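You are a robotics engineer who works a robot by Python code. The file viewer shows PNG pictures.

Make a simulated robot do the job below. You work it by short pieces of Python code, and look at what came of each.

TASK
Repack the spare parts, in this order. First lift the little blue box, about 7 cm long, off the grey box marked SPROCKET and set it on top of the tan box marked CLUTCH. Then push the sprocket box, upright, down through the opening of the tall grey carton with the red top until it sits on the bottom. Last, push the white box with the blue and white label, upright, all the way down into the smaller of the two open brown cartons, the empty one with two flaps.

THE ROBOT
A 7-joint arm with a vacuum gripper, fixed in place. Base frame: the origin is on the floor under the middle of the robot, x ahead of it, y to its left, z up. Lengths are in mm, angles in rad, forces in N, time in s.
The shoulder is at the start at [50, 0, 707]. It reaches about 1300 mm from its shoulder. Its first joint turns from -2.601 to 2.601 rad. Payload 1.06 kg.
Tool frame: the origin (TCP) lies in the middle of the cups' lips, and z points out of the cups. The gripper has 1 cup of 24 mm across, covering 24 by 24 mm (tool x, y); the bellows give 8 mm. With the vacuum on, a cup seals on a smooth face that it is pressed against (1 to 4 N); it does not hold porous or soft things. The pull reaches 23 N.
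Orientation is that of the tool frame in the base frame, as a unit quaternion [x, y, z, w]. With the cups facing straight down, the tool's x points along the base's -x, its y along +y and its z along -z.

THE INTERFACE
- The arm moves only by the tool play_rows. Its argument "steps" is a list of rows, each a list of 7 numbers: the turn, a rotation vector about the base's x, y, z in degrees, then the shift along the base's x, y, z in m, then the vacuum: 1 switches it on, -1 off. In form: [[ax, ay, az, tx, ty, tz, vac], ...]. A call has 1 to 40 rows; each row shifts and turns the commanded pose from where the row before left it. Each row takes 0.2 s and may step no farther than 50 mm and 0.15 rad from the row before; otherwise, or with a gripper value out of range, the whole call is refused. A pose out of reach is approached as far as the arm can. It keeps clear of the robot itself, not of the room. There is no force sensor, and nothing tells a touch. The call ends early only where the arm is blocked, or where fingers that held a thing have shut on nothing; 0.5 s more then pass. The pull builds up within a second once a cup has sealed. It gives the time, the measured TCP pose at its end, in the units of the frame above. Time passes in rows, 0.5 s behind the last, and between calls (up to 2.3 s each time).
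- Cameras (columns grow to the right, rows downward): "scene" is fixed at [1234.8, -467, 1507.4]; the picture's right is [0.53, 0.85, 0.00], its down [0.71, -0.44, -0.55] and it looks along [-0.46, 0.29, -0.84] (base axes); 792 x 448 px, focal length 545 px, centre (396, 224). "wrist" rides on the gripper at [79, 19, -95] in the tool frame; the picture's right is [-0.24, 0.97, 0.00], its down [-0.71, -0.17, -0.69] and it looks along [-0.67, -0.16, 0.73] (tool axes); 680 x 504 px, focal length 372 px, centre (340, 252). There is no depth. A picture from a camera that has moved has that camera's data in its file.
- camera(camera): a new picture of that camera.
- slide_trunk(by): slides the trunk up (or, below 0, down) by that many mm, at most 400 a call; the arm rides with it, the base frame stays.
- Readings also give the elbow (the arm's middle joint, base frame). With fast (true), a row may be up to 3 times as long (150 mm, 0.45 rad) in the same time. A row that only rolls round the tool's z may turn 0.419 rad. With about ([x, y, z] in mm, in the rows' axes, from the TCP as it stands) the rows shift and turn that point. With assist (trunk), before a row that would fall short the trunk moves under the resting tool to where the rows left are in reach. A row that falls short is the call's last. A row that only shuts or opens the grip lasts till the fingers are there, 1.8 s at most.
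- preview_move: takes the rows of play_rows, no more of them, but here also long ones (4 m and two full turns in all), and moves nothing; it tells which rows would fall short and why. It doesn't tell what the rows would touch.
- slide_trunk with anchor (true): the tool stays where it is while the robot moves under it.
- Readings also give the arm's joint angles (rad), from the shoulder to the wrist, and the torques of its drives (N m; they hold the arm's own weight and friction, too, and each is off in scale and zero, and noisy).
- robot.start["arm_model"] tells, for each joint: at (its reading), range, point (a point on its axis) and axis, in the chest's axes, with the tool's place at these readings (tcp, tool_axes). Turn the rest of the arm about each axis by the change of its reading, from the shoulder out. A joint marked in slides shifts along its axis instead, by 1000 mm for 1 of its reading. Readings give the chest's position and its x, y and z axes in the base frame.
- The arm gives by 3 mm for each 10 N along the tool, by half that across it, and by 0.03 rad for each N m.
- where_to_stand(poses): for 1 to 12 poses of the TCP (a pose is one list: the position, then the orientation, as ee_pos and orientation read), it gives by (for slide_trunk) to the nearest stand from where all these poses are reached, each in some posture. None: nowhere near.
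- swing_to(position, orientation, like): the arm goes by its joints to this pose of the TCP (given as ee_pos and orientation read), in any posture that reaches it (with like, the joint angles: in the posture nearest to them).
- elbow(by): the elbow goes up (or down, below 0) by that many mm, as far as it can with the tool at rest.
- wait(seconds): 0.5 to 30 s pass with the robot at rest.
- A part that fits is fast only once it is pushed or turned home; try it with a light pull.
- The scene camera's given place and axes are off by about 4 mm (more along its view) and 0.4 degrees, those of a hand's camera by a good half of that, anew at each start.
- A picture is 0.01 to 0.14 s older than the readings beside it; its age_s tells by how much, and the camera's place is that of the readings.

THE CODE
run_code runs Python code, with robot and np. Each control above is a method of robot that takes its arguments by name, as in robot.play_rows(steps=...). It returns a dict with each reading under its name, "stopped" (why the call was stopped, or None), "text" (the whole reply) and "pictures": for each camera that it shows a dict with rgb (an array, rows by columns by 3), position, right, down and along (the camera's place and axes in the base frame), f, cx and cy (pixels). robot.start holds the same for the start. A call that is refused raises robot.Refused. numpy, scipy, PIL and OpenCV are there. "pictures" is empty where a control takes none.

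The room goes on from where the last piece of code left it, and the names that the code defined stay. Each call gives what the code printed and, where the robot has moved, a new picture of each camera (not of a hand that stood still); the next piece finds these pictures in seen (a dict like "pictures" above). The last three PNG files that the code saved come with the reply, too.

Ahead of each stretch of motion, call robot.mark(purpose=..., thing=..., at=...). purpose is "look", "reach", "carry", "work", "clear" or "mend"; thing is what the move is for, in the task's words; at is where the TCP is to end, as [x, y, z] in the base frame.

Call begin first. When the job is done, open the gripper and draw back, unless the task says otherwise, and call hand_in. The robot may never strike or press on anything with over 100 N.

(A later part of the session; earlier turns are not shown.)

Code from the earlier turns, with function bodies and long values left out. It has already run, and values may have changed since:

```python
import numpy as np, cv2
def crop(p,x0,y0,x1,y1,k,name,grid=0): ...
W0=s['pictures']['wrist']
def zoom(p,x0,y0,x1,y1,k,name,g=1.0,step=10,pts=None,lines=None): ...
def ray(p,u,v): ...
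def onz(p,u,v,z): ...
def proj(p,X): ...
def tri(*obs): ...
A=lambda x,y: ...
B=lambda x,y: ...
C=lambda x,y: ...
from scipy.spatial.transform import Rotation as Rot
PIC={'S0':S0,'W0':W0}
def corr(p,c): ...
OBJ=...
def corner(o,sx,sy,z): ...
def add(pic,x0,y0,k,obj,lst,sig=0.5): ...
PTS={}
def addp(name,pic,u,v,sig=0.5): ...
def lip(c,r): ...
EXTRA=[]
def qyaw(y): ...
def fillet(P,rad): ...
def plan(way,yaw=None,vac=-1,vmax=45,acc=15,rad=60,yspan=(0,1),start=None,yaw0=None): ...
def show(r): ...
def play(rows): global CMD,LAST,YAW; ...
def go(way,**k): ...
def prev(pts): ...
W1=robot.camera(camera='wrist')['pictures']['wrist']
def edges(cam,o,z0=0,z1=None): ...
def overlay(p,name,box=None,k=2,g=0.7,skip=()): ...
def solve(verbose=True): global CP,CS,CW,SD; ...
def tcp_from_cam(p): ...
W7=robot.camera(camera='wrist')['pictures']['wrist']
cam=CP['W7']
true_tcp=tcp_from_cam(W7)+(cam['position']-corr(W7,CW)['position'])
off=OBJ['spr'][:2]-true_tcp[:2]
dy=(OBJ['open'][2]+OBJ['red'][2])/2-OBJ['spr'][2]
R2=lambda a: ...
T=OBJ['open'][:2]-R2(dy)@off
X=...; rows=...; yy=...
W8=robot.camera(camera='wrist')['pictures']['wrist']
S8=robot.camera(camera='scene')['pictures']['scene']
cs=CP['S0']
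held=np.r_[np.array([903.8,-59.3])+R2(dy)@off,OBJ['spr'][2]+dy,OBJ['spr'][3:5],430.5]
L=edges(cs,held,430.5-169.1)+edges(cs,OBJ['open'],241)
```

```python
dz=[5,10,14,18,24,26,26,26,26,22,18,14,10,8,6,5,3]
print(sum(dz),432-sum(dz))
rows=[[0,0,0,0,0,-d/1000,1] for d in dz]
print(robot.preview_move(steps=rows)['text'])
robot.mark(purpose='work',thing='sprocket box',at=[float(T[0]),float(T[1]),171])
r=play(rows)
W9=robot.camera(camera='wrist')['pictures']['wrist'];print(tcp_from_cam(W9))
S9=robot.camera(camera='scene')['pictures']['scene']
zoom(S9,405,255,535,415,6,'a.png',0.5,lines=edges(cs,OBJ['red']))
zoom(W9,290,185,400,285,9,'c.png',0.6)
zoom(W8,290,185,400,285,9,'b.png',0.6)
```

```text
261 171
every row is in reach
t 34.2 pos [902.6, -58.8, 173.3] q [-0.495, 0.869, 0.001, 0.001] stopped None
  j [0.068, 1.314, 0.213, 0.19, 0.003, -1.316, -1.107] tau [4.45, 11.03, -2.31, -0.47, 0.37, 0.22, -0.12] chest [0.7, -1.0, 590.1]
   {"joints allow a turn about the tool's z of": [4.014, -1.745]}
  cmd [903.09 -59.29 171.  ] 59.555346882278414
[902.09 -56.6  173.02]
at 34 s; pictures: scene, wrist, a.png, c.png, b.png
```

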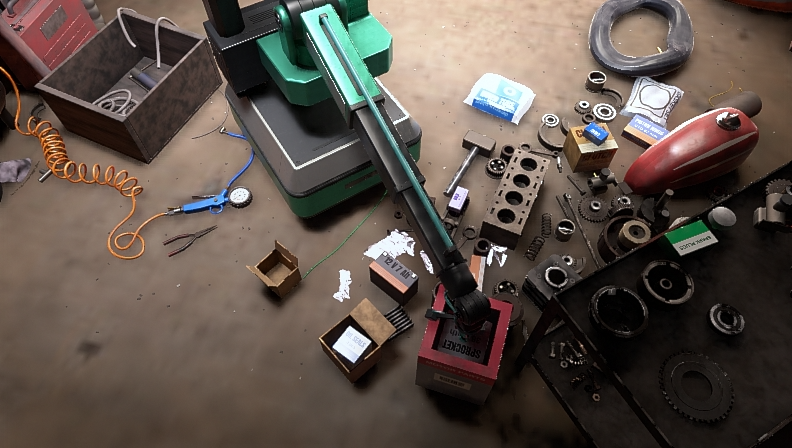

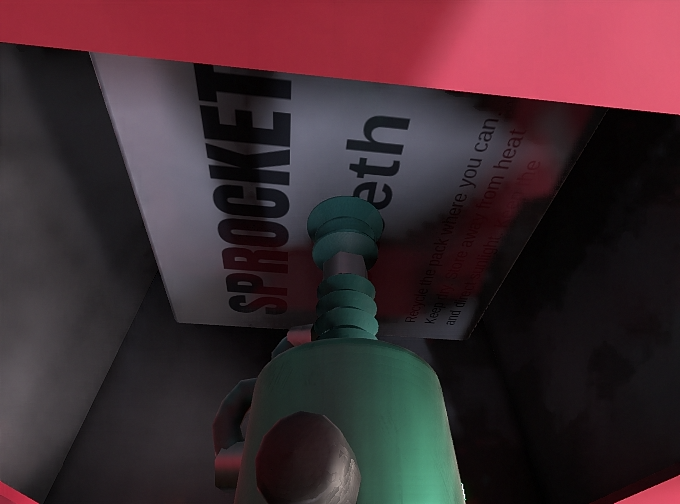

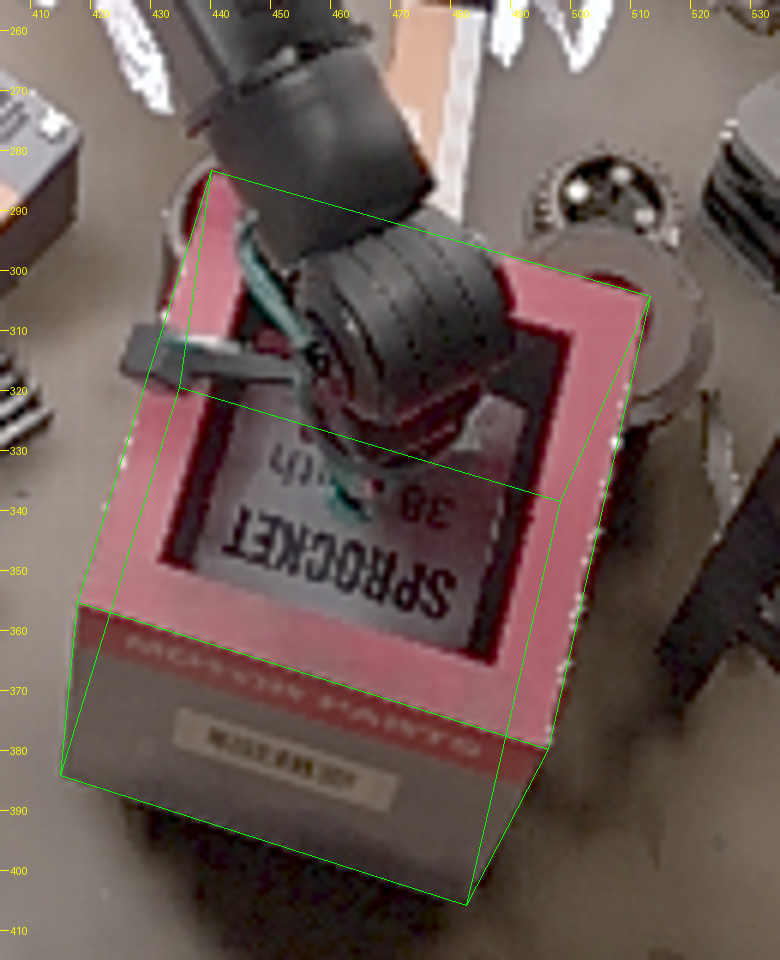

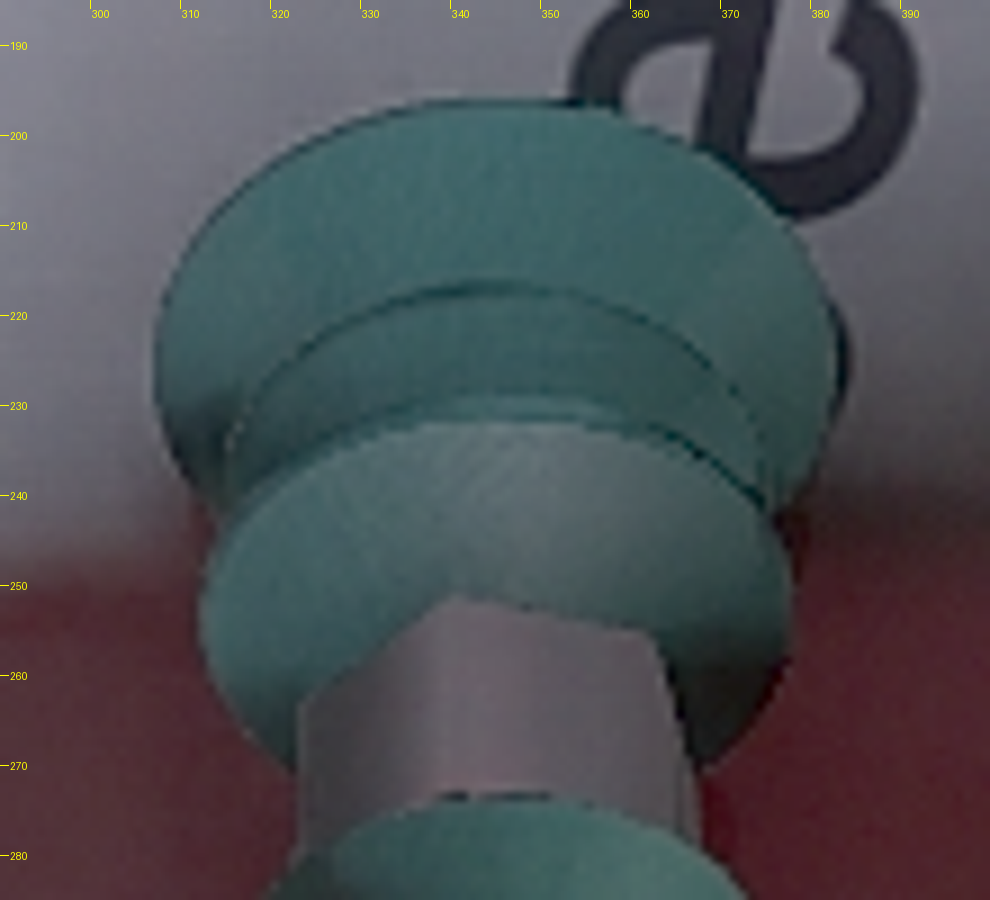

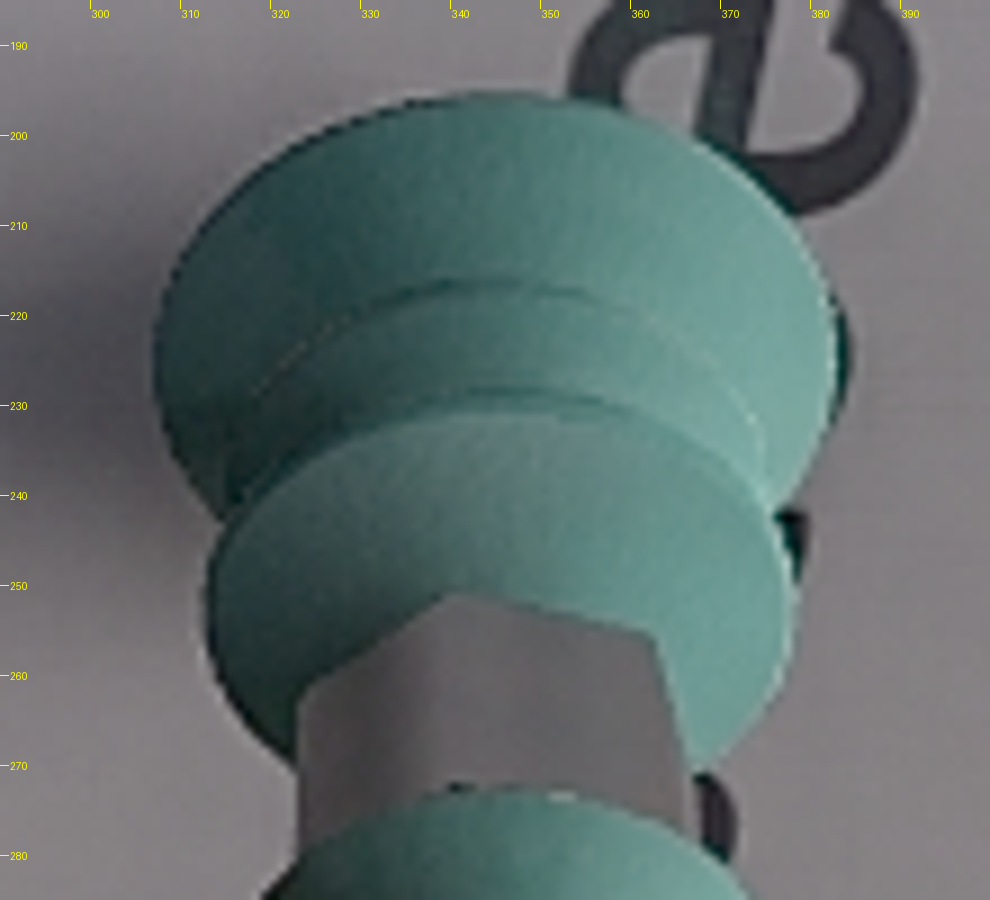

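```python
robot.mark(purpose='work',thing='sprocket box',at=[float(T[0]),float(T[1]),170])
r=play([[0,0,0,0,0,-0.003,1]])
print(tcp_from_cam(robot.camera(camera='wrist')['pictures']['wrist']))
zoom(S9,240,230,310,305,13,'b.png',0.6,lines=edges(cs,OBJ['sm']))
overlay(W1,'c.png',(490,0,680,160),6)
```

```text
t 34.5 pos [902.9, -57.1, 172.1] q [-0.496, 0.868, 0.002, 0.0] stopped None
  j [0.068, 1.314, 0.213, 0.19, 0.002, -1.314, -1.108] tau [4.47, 6.79, -0.66, 0.78, 0.33, 0.39, -0.09] chest [0.5, -1.0, 590.1]
   {"joints allow a turn about the tool's z of": [4.014, -1.745]}
  cmd [903.09 -59.29 168.  ] 59.555346882278414
[902.99 -57.02 172.82]
at 35 s; pictures: scene, wrist, b.png, c.png
```

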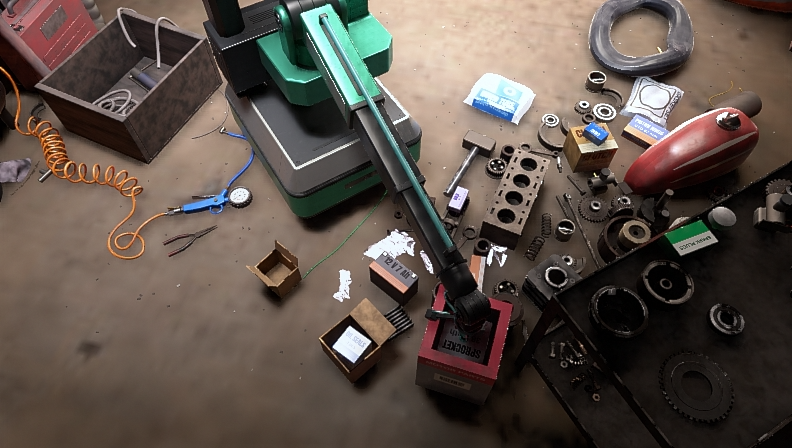

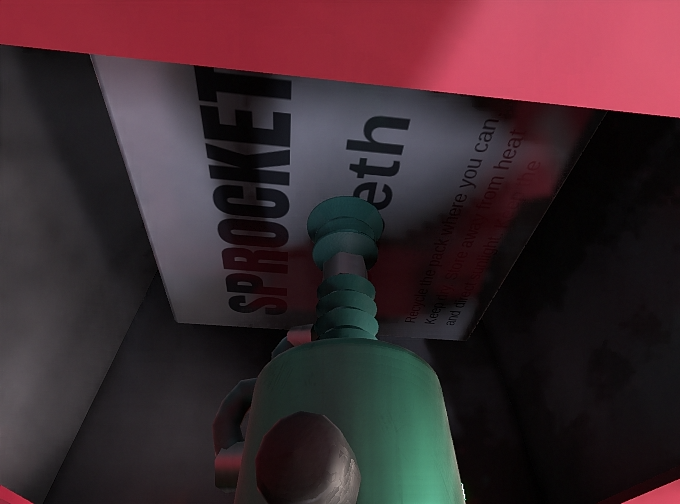

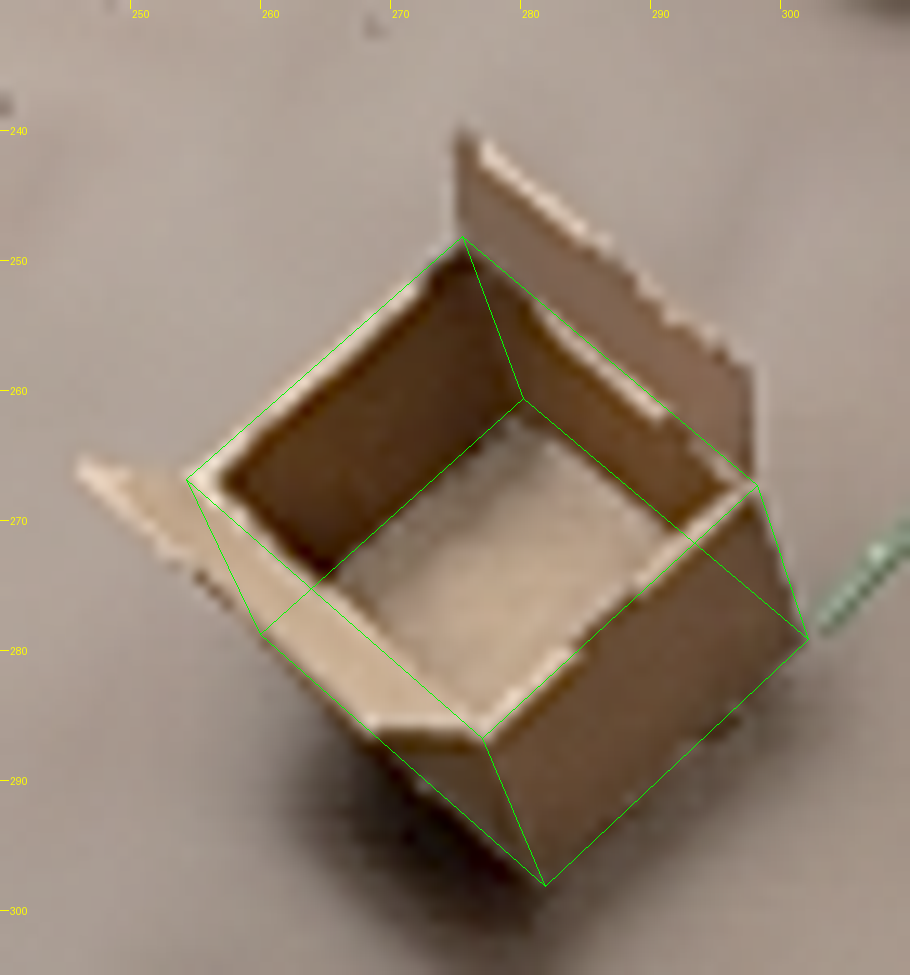

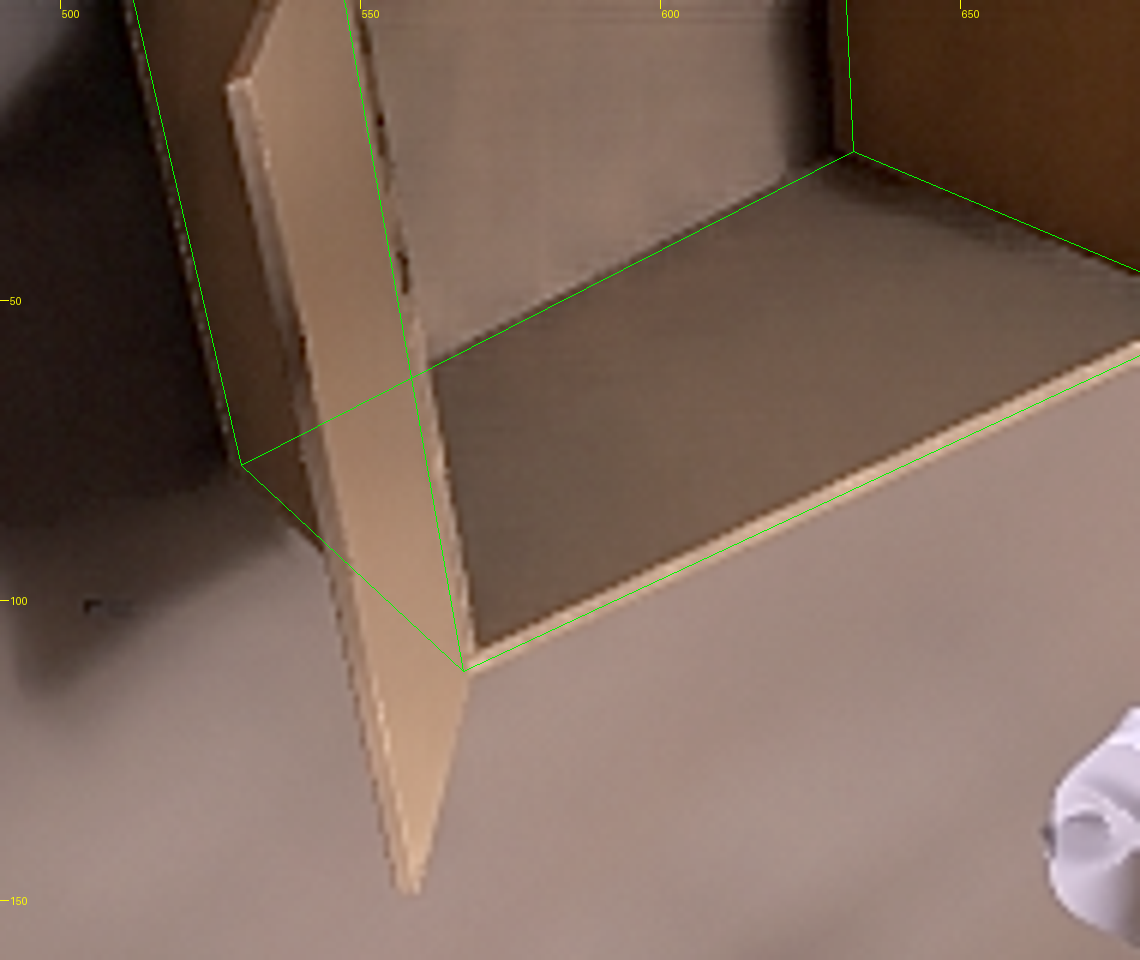

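```python
robot.mark(purpose='clear',thing='sprocket box',at=[float(T[0]),float(T[1]),270])
rows,X,yy=plan([[T[0],T[1],270]],vac=-1,vmax=35,acc=12)
r=play([[0,0,0,0,0,0,-1]]*2+rows)
W10=robot.camera(camera='wrist')['pictures']['wrist'];print(tcp_from_cam(W10))
held[5]=172.5
zoom(W10,0,0,680,504,2,'a.png',0.6,step=50,lines=edges(corr(W10,CW),held,172.5)+edges(corr(W10,CW),OBJ['open'],241))
```

```text
t 36.9 pos [903.7, -58.6, 271.2] q [-0.496, 0.868, 0.002, 0.0] stopped None
  j [0.07, 1.424, 0.204, 0.182, 0.002, -1.424, -1.108] tau [4.99, 28.57, -5.08, -2.99, 0.51, 0.21, 0.03] chest [0.7, -1.0, 590.0]
   {"joints allow a turn about the tool's z of": [4.014, -1.745]}
  cmd [903.09 -59.29 270.  ] 59.555346882278414
[902.95 -58.   270.46]
at 37 s; pictures: scene, wrist, a.png
```

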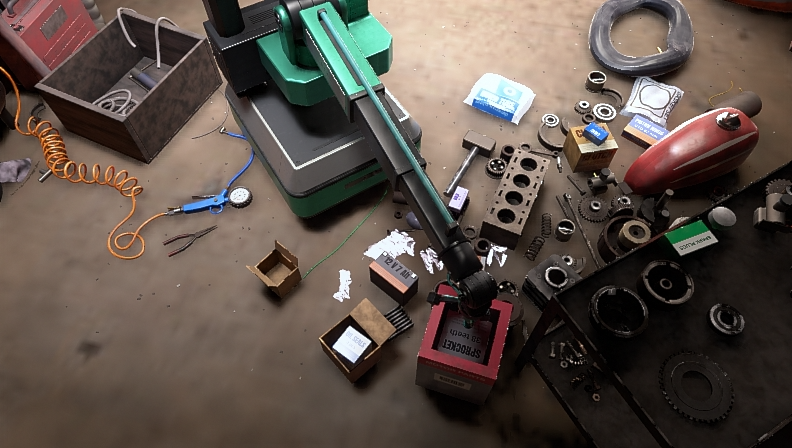

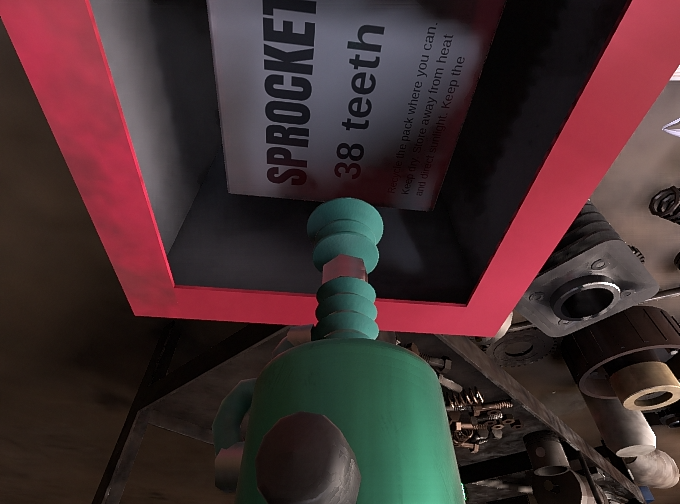

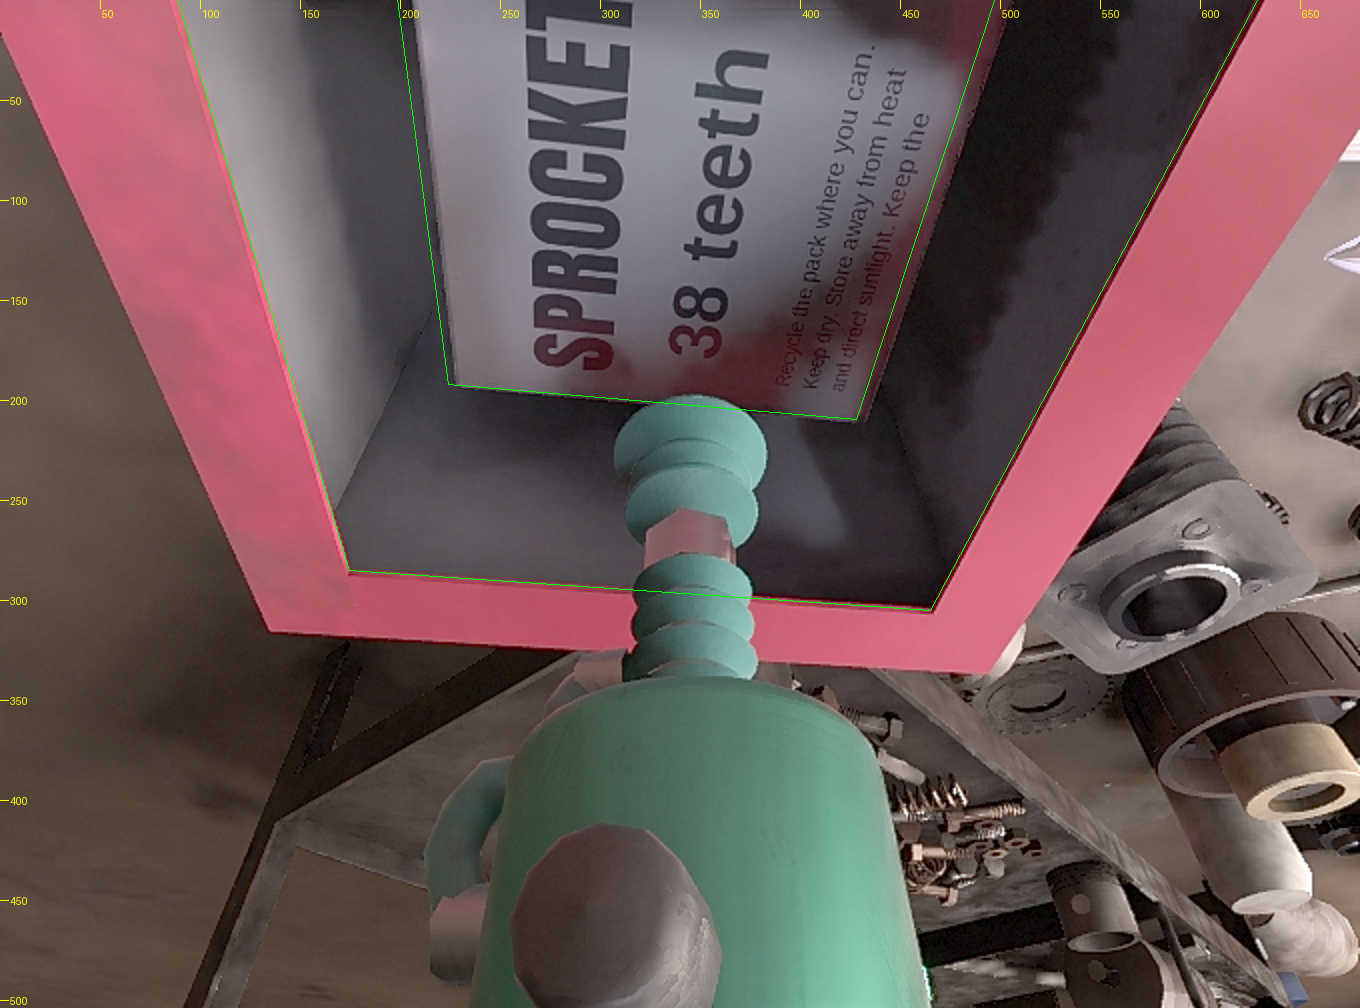

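```python
PIC['W10']=W10
add('W10',0,0,2,'open',[((1,-1,1),(346,576)),((1,1,1),(936,614))],0.8)
add('W10',0,0,2,'red',[((1,-1,1),(268,632)),((1,1,1),(990,674))],0.8)
solve()
o=OBJ['oil']; P=[float(o[0]),float(o[1])-0.8]
rows,X,yy=plan([[*P,280],[*P,128.5]],yaw=90,vac=-1,rad=[(120,115)],vmax=45,acc=13,yspan=(0,0.85))
rows[-1][6]=1;rows[-2][6]=1
rows.append([0,0,0,0,0,-0.0045,1])
print(np.c_[X,yy]);pv=robot.preview_move(steps=rows)['text'];print(pv)
prev([[*P,280,90],[*P,124,90],[*P,280,90],[405,-373,280,85.5],[405,-373,118,85.5]])
assert 'every row' in pv
robot.mark(purpose='reach',thing='white box with the blue and white label',at=[*P,124])
r=play(rows)
W11=robot.camera(camera='wrist')['pictures']['wrist'];print(tcp_from_cam(W11))
overlay(W11,'a.png',skip=('blue','spr'))
zoom(W11,150,40,550,330,3,'b.png',0.8,step=20)
```

```text
res W0 sm 1 -1 1 [-0.97  1.21]
  res W1 sm 1 -1 0 [ 0.55 -1.86]
cost 50.187909541921684 scene [-0.35  0.98 -5.06] [-0.67 -0.11  0.13] wrist [-1.96  1.38  3.59] [ 0.01 -0.02 -0.07] lip [307.22 382.49 202.91]
blue [ 695.18 -539.62   10.27   68.18   43.48  203.75] +- [1.27 1.03 0.24 0.52 0.32 0.61]
spr [ 694.7  -539.63  -19.55  117.89  128.15  169.02] +- [1.27 1.05 0.14 0.42 0.46 0.51]
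red [904.74 -60.77  40.08 190.96 200.53 241.25] +- [1.15 1.01 0.15 0.8  0.73 0.79]
clu [542.   750.76  68.6  130.23 115.6  106.79] +- [1.37 1.26 0.24 1.13 1.   1.58]
sm [ 404.78 -373.5    17.05   99.64   84.42   78.52] +- [1.61 1.27 0.61 2.49 0.94 1.85]
big [ 729.85 -304.74    9.99  130.86  109.74   98.88] +- [1.24 0.98 0.17 0.82 0.36 0.53]
oil [ 747.69 -306.09   21.58   74.44   73.81  126.48] +- [1.21 0.98 0.25 0.54 0.39 0.49]
open [904.62 -60.57  40.01 138.81 149.34 241.3 ] +- [1.16 1.02 0.16 0.68 0.55 0.8 ]
[[ 903.09  -59.29  270.     59.56]
 [ 899.34  -65.27  270.24   59.89]
 [ 889.34  -81.2   270.88   60.97]
 [ 873.09 -107.09  271.93   63.23]
 [ 851.46 -141.56  273.32   66.98]
 [ 829.83 -176.03  274.71   71.29]
 [ 808.19 -210.5   276.     75.84]
 [ 786.7  -244.74  272.     80.33]
 [ 767.06 -276.03  255.59   84.42]
 [ 753.66 -297.39  224.15   87.79]
 [ 748.24 -306.02  184.93   90.  ]
 [ 747.69 -306.89  154.38   90.  ]
 [ 747.69 -306.89  135.56   90.  ]
 [ 747.69 -306.89  128.5    90.  ]]
every row is in reach
every row is in reach
t 40.0 pos [748.3, -307.3, 127.6] q [-0.707, 0.707, 0.0, 0.001] stopped None
  j [0.415, 1.23, 0.175, 0.155, 0.002, -1.229, -1.984] tau [3.98, 3.48, -1.03, 1.82, 0.84, 0.45, -0.05] chest [0.4, -0.9, 590.2]
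   {"joints allow a turn about the tool's z of": [4.887, -0.873]}
  cmd [ 747.69 -306.89  124.  ] 90.0
[ 749.01 -306.74  126.71]
at 40 s; pictures: scene, wrist, a.png, b.png
```

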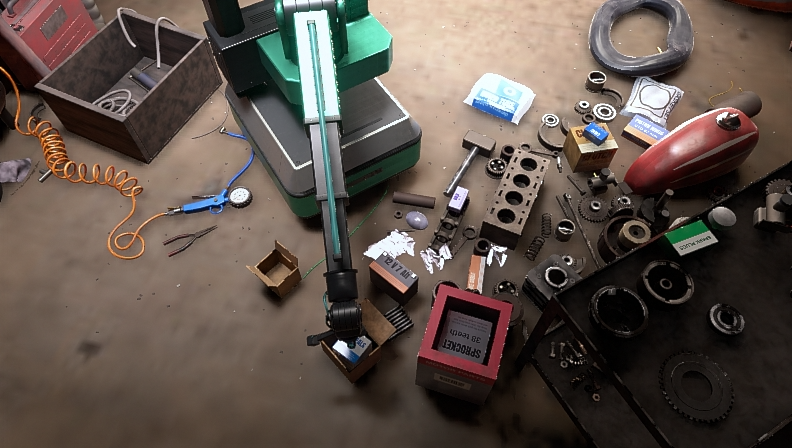

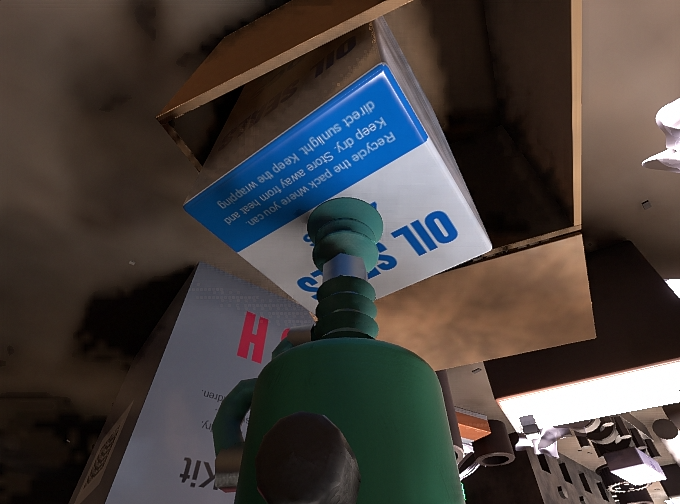

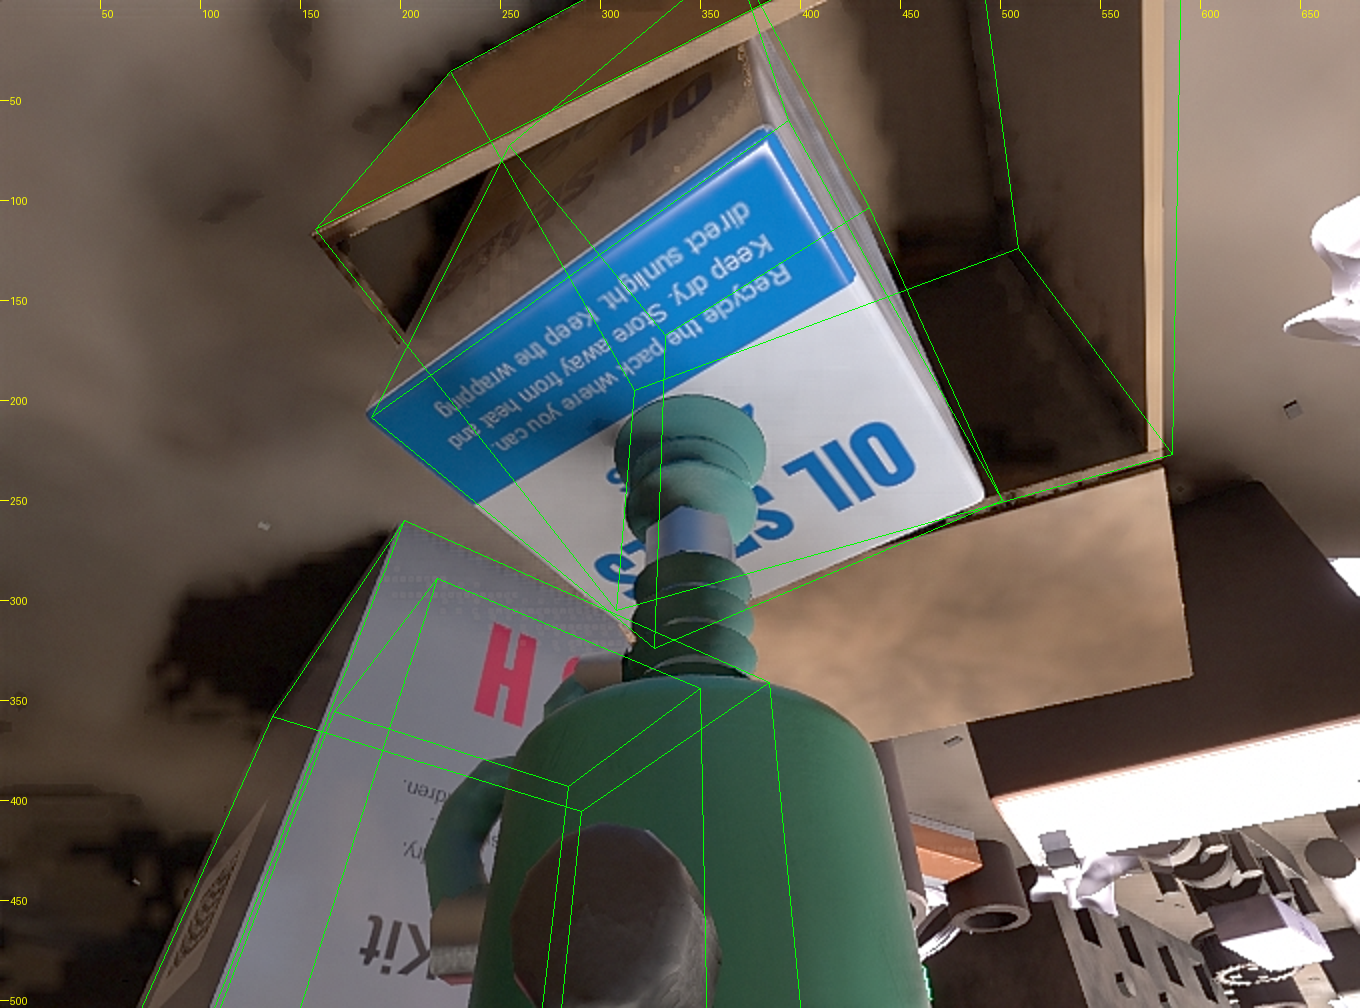

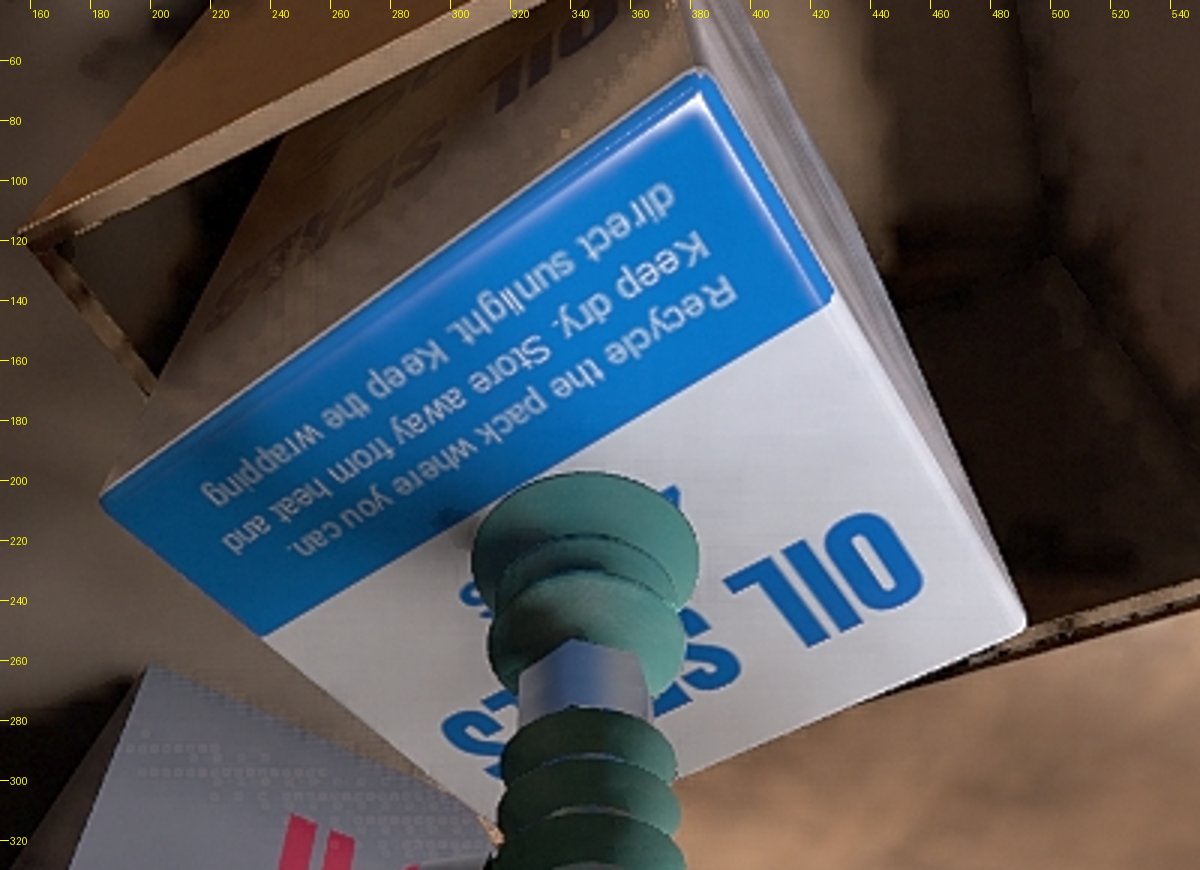

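```python
PIC['W11']=W11
add('W11',150,40,3,'oil',[((1,-1,1),(95,503)),((-1,-1,1),(703,62)),((-1,1,1),(1033,626))],1.0)
add('W11',0,0,2,'big',[((1,-1,1),(311,235)),((-1,1,1),(1163,461)),((1,-1,0),(450,72))],0.8)
add('W11',150,40,3,'red',[((-1,-1,0),(148,662))],0.7)
LOBS=[]
def addl(pic,x0,y0,k,a,b,pts,sig=0.4):
    for x,y in pts: LOBS.append((pic,a,b,x0+x/k,y0+y/k,sig))
OBJ['smi']=OBJ['sm']-[0,0,0,6,6,0]
def cpt(O,spec):
    n,sx,sy,t=spec
    z=(O['sm'][4]-O['smi'][4])/2 if t=='b' else t*O[n][5]
    return corner(O[n],sx,sy,z)
def lineres(cam,P,Q,u,v):
    n=np.cross(P-cam['position'],Q-cam['position'])
    a,b,c=n@cam['right'],n@cam['down'],n@cam['along']
    return (a*(u-cam['cx'])+b*(v-cam['cy'])+c*cam['f'])/np.hypot(a,b)
def lres(c,O,P): return [lineres(c[pic],cpt(O,a),cpt(O,b),u,v)/sg for pic,a,b,u,v,sg in LOBS]
def smc(c,O,P):
    d=O['sm']-O['smi']; return [d[0]/.02,d[1]/.02,d[2]/.02,d[5]/.02,(d[3]-d[4])/.02,(d[3]-6)/1.5]
EXTRA+= [lres,smc]
addl('W1',490,0,6,('sm',1,-1,1),('sm',1,1,1),[(470,675),(1140,360)])
addl('W1',490,0,6,('smi',1,-1,1),('smi',1,1,1),[(476,650),(1140,339)])
addl('W1',490,0,6,('smi',1,-1,'b'),('smi',1,1,'b'),[(431,361),(785,175)])
addl('W1',490,0,6,('smi',1,1,'b'),('smi',1,1,1),[(835,153),(1140,275)])
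addl('W1',490,0,6,('smi',1,1,'b'),('smi',-1,1,'b'),[(833,140),(828,10)],0.6)
addl('W1',490,0,6,('smi',1,-1,1),('smi',-1,-1,1),[(476,650),(430,361),(368,10)],0.5)
addl('W1',490,0,6,('sm',1,-1,0),('sm',-1,-1,0),[(127,10),(222,440)],0.6)
addl('W0',470,0,7,('smi',1,-1,'b'),('smi',1,1,'b'),[(280,218),(640,12)])
addl('W0',470,0,7,('sm',1,-1,1),('sm',1,1,1),[(322,442),(950,110)])
add('W0',470,0,7,'smi',[((1,-1,1),(323,425)),((1,1,1),(931,95))],0.4)
solve(); print(np.array(lres(CP,OBJ,PTS)))
cs=CP['S0']
zoom(S9,240,230,310,305,13,'a.png',0.6,lines=edges(cs,OBJ['smi'],OBJ['smi'][5]))
zoom(W1,490,0,680,160,6,'b.png',0.6,lines=edges(CP['W1'],OBJ['smi'],3)+edges(CP['W1'],OBJ['sm']))
zoom(W0,470,0,660,100,7,'c.png',0.6,lines=edges(CP['W0'],OBJ['smi'],3)+edges(CP['W0'],OBJ['sm']))
true_tcp=tcp_from_cam(W11)+(CP['W11']['position']-corr(W11,CW)['position'])
off=OBJ['oil'][:2]-true_tcp[:2]; print('tcp',true_tcp,'off',off)
```

```text
res W0 sm 1 -1 1 [-1.4   1.44]
  res W1 sm 1 -1 0 [ 0.3  -2.24]
  res W11 big 1 -1 1 [-0.03 -1.63]
  res W11 big -1 1 1 [ 0.   -1.45]
cost 66.3312037178134 scene [ 0.58  1.   -5.48] [-0.67 -0.12  0.13] wrist [-1.26  2.08  3.57] [ 0.07 -0.02 -0.09] lip [305.   380.25 201.05]
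blue [ 695.66 -538.95   10.28   68.17   43.51  203.88] +- [0.88 0.76 0.24 0.52 0.32 0.58]
spr [ 695.18 -538.93  -19.56  117.9   128.19  169.13] +- [0.86 0.78 0.14 0.41 0.45 0.48]
red [905.35 -60.02  40.16 190.71 200.92 241.44] +- [0.81 0.82 0.13 0.77 0.63 0.74]
clu [542.45 751.49  68.6  130.19 115.59 107.15] +- [1.18 1.1  0.23 1.12 1.   1.56]
sm [ 405.26 -372.91   17.12   98.91   84.85   79.43] +- [1.25 0.83 0.17 2.11 0.41 0.45]
big [ 729.87 -303.92    9.99  130.08  109.8    99.65] +- [0.75 0.69 0.14 0.49 0.34 0.47]
oil [ 748.24 -305.49   21.74   74.23   74.04  126.31] +- [0.76 0.7  0.19 0.41 0.34 0.44]
open [905.08 -59.83  40.03 138.68 149.41 241.52] +- [0.86 0.83 0.16 0.68 0.55 0.75]
smi [ 405.26 -372.91   17.12   93.2    79.15   79.43] +- [1.25 0.83 0.17 2.13 0.34 0.45]
[ 0.7  -0.09 -0.03  0.38  0.52 -0.77  0.79 -1.67 -0.49  0.05 -0.52  0.67
  0.12  0.54 -0.99  0.77  0.32 -1.15  0.09]
tcp [ 748.27 -306.8   127.09] off [-0.04  1.3 ]
at 40 s; pictures: a.png, b.png, c.png
```

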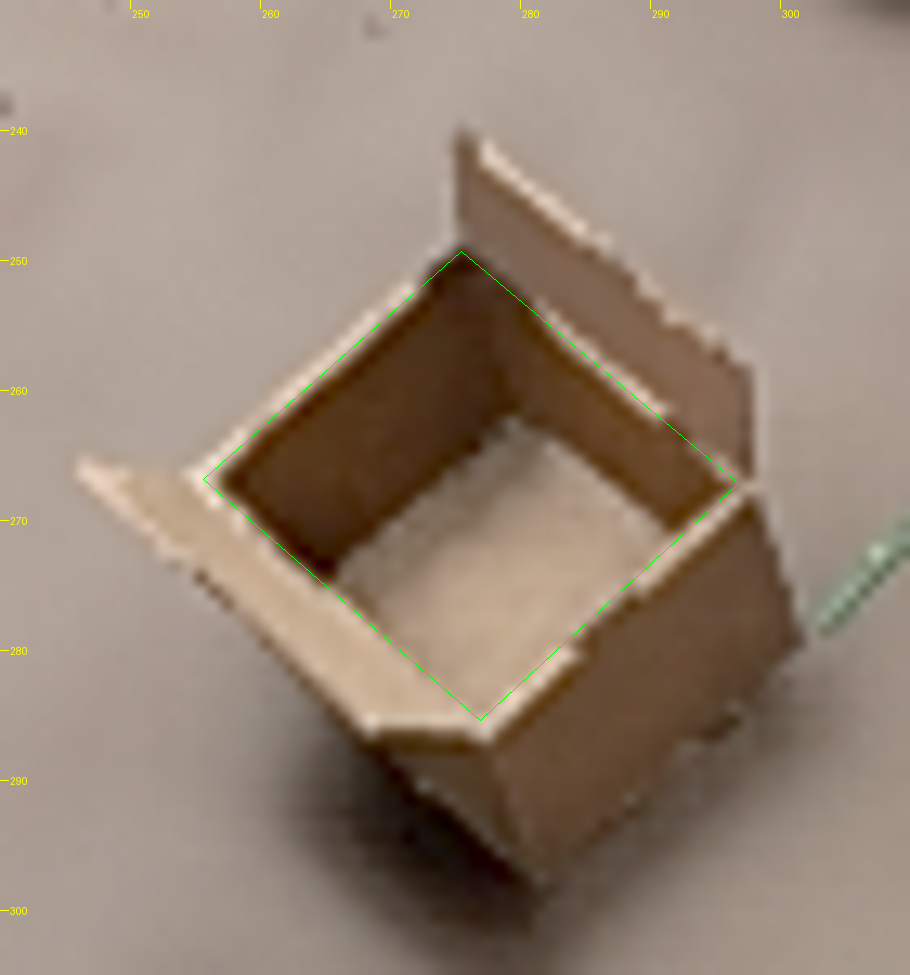

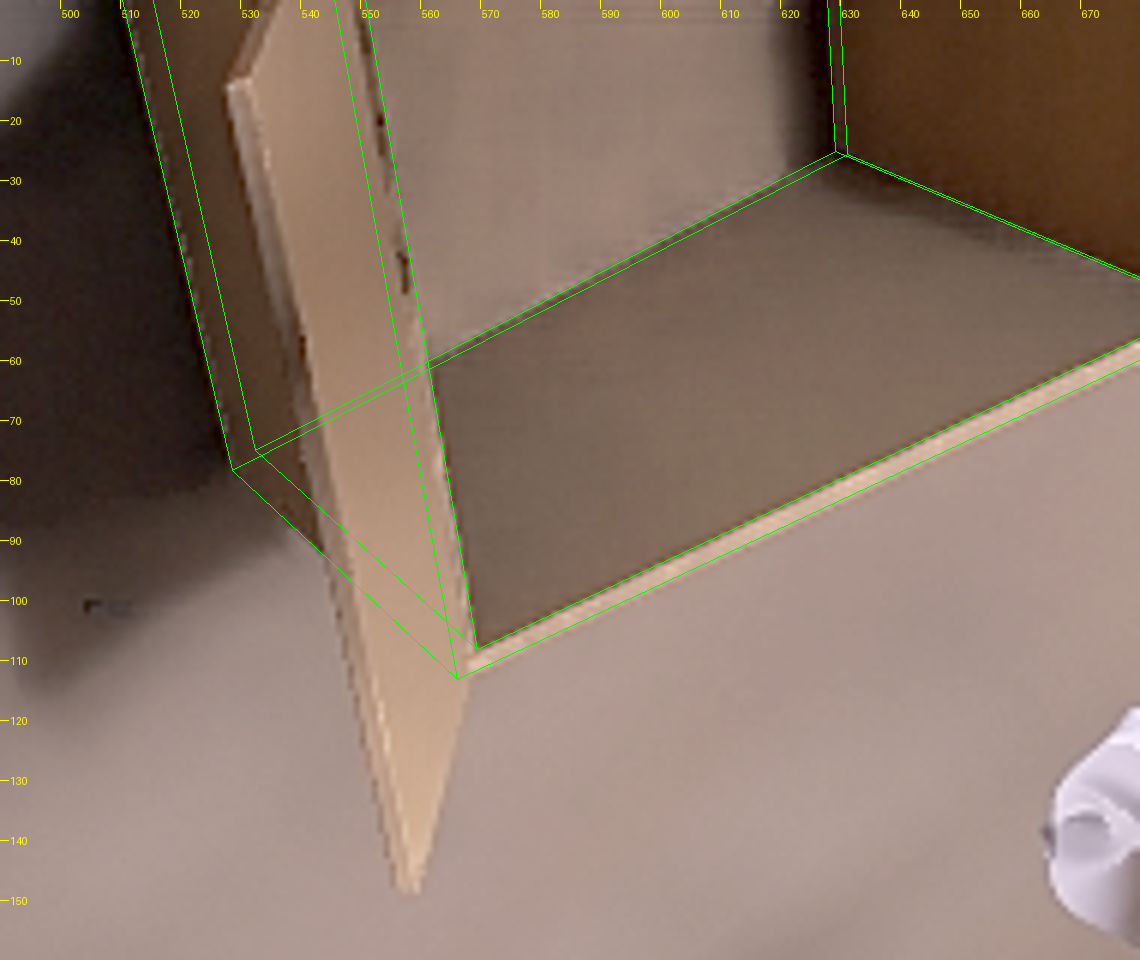

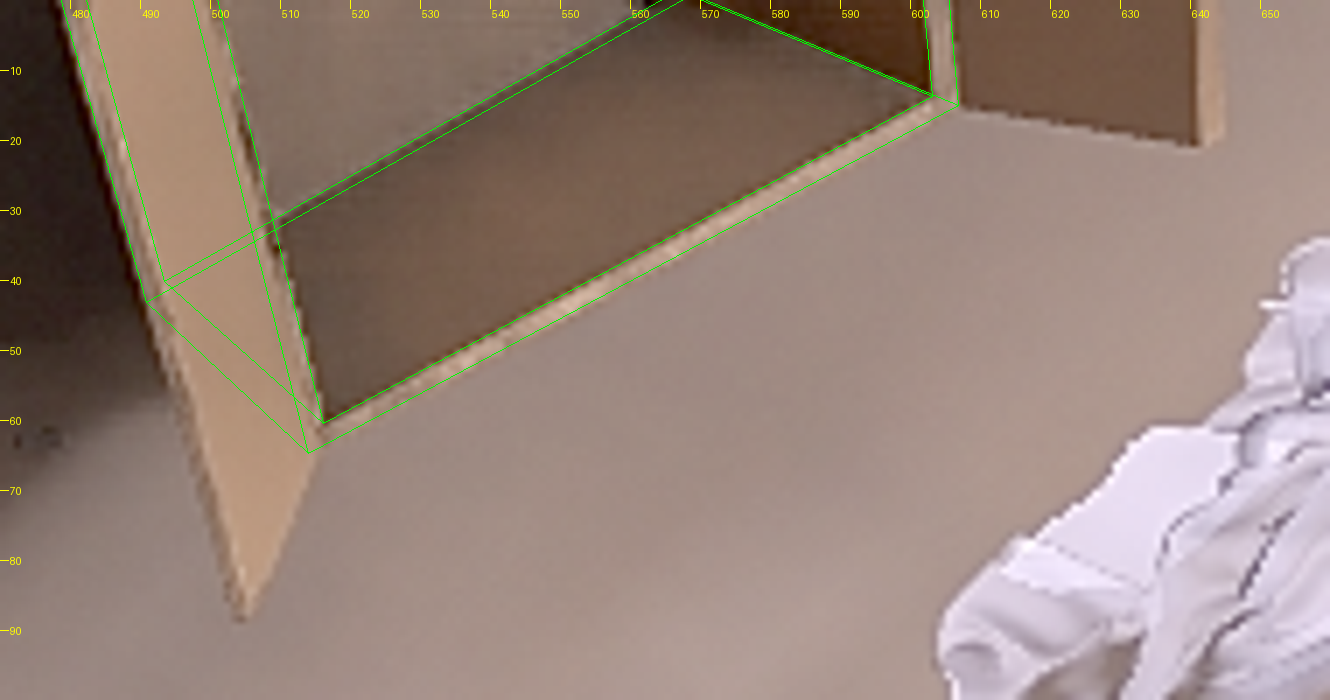

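```python
dy=OBJ['smi'][2]-OBJ['oil'][2]
T=OBJ['smi'][:2]-R2(dy)@off-[0.3,0.8]; print(dy,T)
rows,X,yy=plan([[*P,285],[T[0],T[1],285],[T[0],T[1],214]],yaw=90+dy,vac=1,rad=[(50,90),(100,52)],vmax=34,acc=8,yspan=(0.3,0.85))
print(np.c_[X,yy]);pv=robot.preview_move(steps=rows)['text'];print(pv)
assert 'every row' in pv
robot.mark(purpose='carry',thing='white box with the blue and white label',at=[float(T[0]),float(T[1]),214])
r=play(rows)
W12=robot.camera(camera='wrist')['pictures']['wrist'];print(tcp_from_cam(W12))
S12=robot.camera(camera='scene')['pictures']['scene']
zoom(W12,180,0,520,200,4,'a.png',0.7,step=20)
tc=tcp_from_cam(W12)
held=np.r_[tc[:2]+R2(dy)@off,OBJ['oil'][2]+dy,OBJ['oil'][3:5],tc[2]-0.8]
c12=corr(W12,CW)
zoom(W12,180,0,520,200,4,'b.png',0.7,step=20,lines=edges(c12,held,held[5]-123.4)+edges(c12,OBJ['smi'],OBJ['smi'][5]))
zoom(S12,230,205,320,305,10,'c.png',0.6,lines=edges(cs,held,held[5]-123.4))
```

```text
-4.614307389225548 [ 404.89 -375.01]
[[ 747.69 -306.89  124.     90.  ]
 [ 747.69 -306.89  128.7    90.  ]
 [ 747.69 -306.89  141.22   90.  ]
 [ 747.69 -306.89  161.57   90.  ]
 [ 747.69 -306.89  189.76   90.  ]
 [ 747.69 -306.89  223.03   90.  ]
 [ 742.92 -307.84  255.5    90.  ]
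 [ 718.15 -312.77  276.1    89.95]
 [ 686.46 -319.06  283.59   89.57]
 [ 653.87 -325.54  285.     89.06]
 [ 621.24 -332.02  285.     88.47]
 [ 588.61 -338.51  285.     87.82]
 [ 555.98 -344.99  285.     87.17]
 [ 523.35 -351.47  285.     86.55]
 [ 490.72 -357.96  284.78   86.  ]
 [ 458.29 -364.4   281.41   85.57]
 [ 427.47 -370.53  270.92   85.39]
 [ 408.54 -374.29  251.05   85.39]
 [ 404.89 -375.01  231.22   85.39]
 [ 404.89 -375.01  218.7    85.39]
 [ 404.89 -375.01  214.     85.39]]
every row is in reach
t 44.4 pos [405.7, -373.5, 212.6] q [-0.68, 0.733, -0.002, -0.002] stopped None
  j [0.808, 1.229, 0.042, 0.024, -0.003, -1.225, -2.302] tau [3.92, 7.84, -3.85, -1.27, 0.51, 0.2, 0.02] chest [0.7, -1.0, 590.0]
   {"joints allow a turn about the tool's z of": [5.236, -0.698]}
  cmd [ 404.89 -375.01  214.  ] 85.38569261077446
[ 404.86 -371.64  212.99]
at 44 s; pictures: scene, wrist, a.png, b.png, c.png
```

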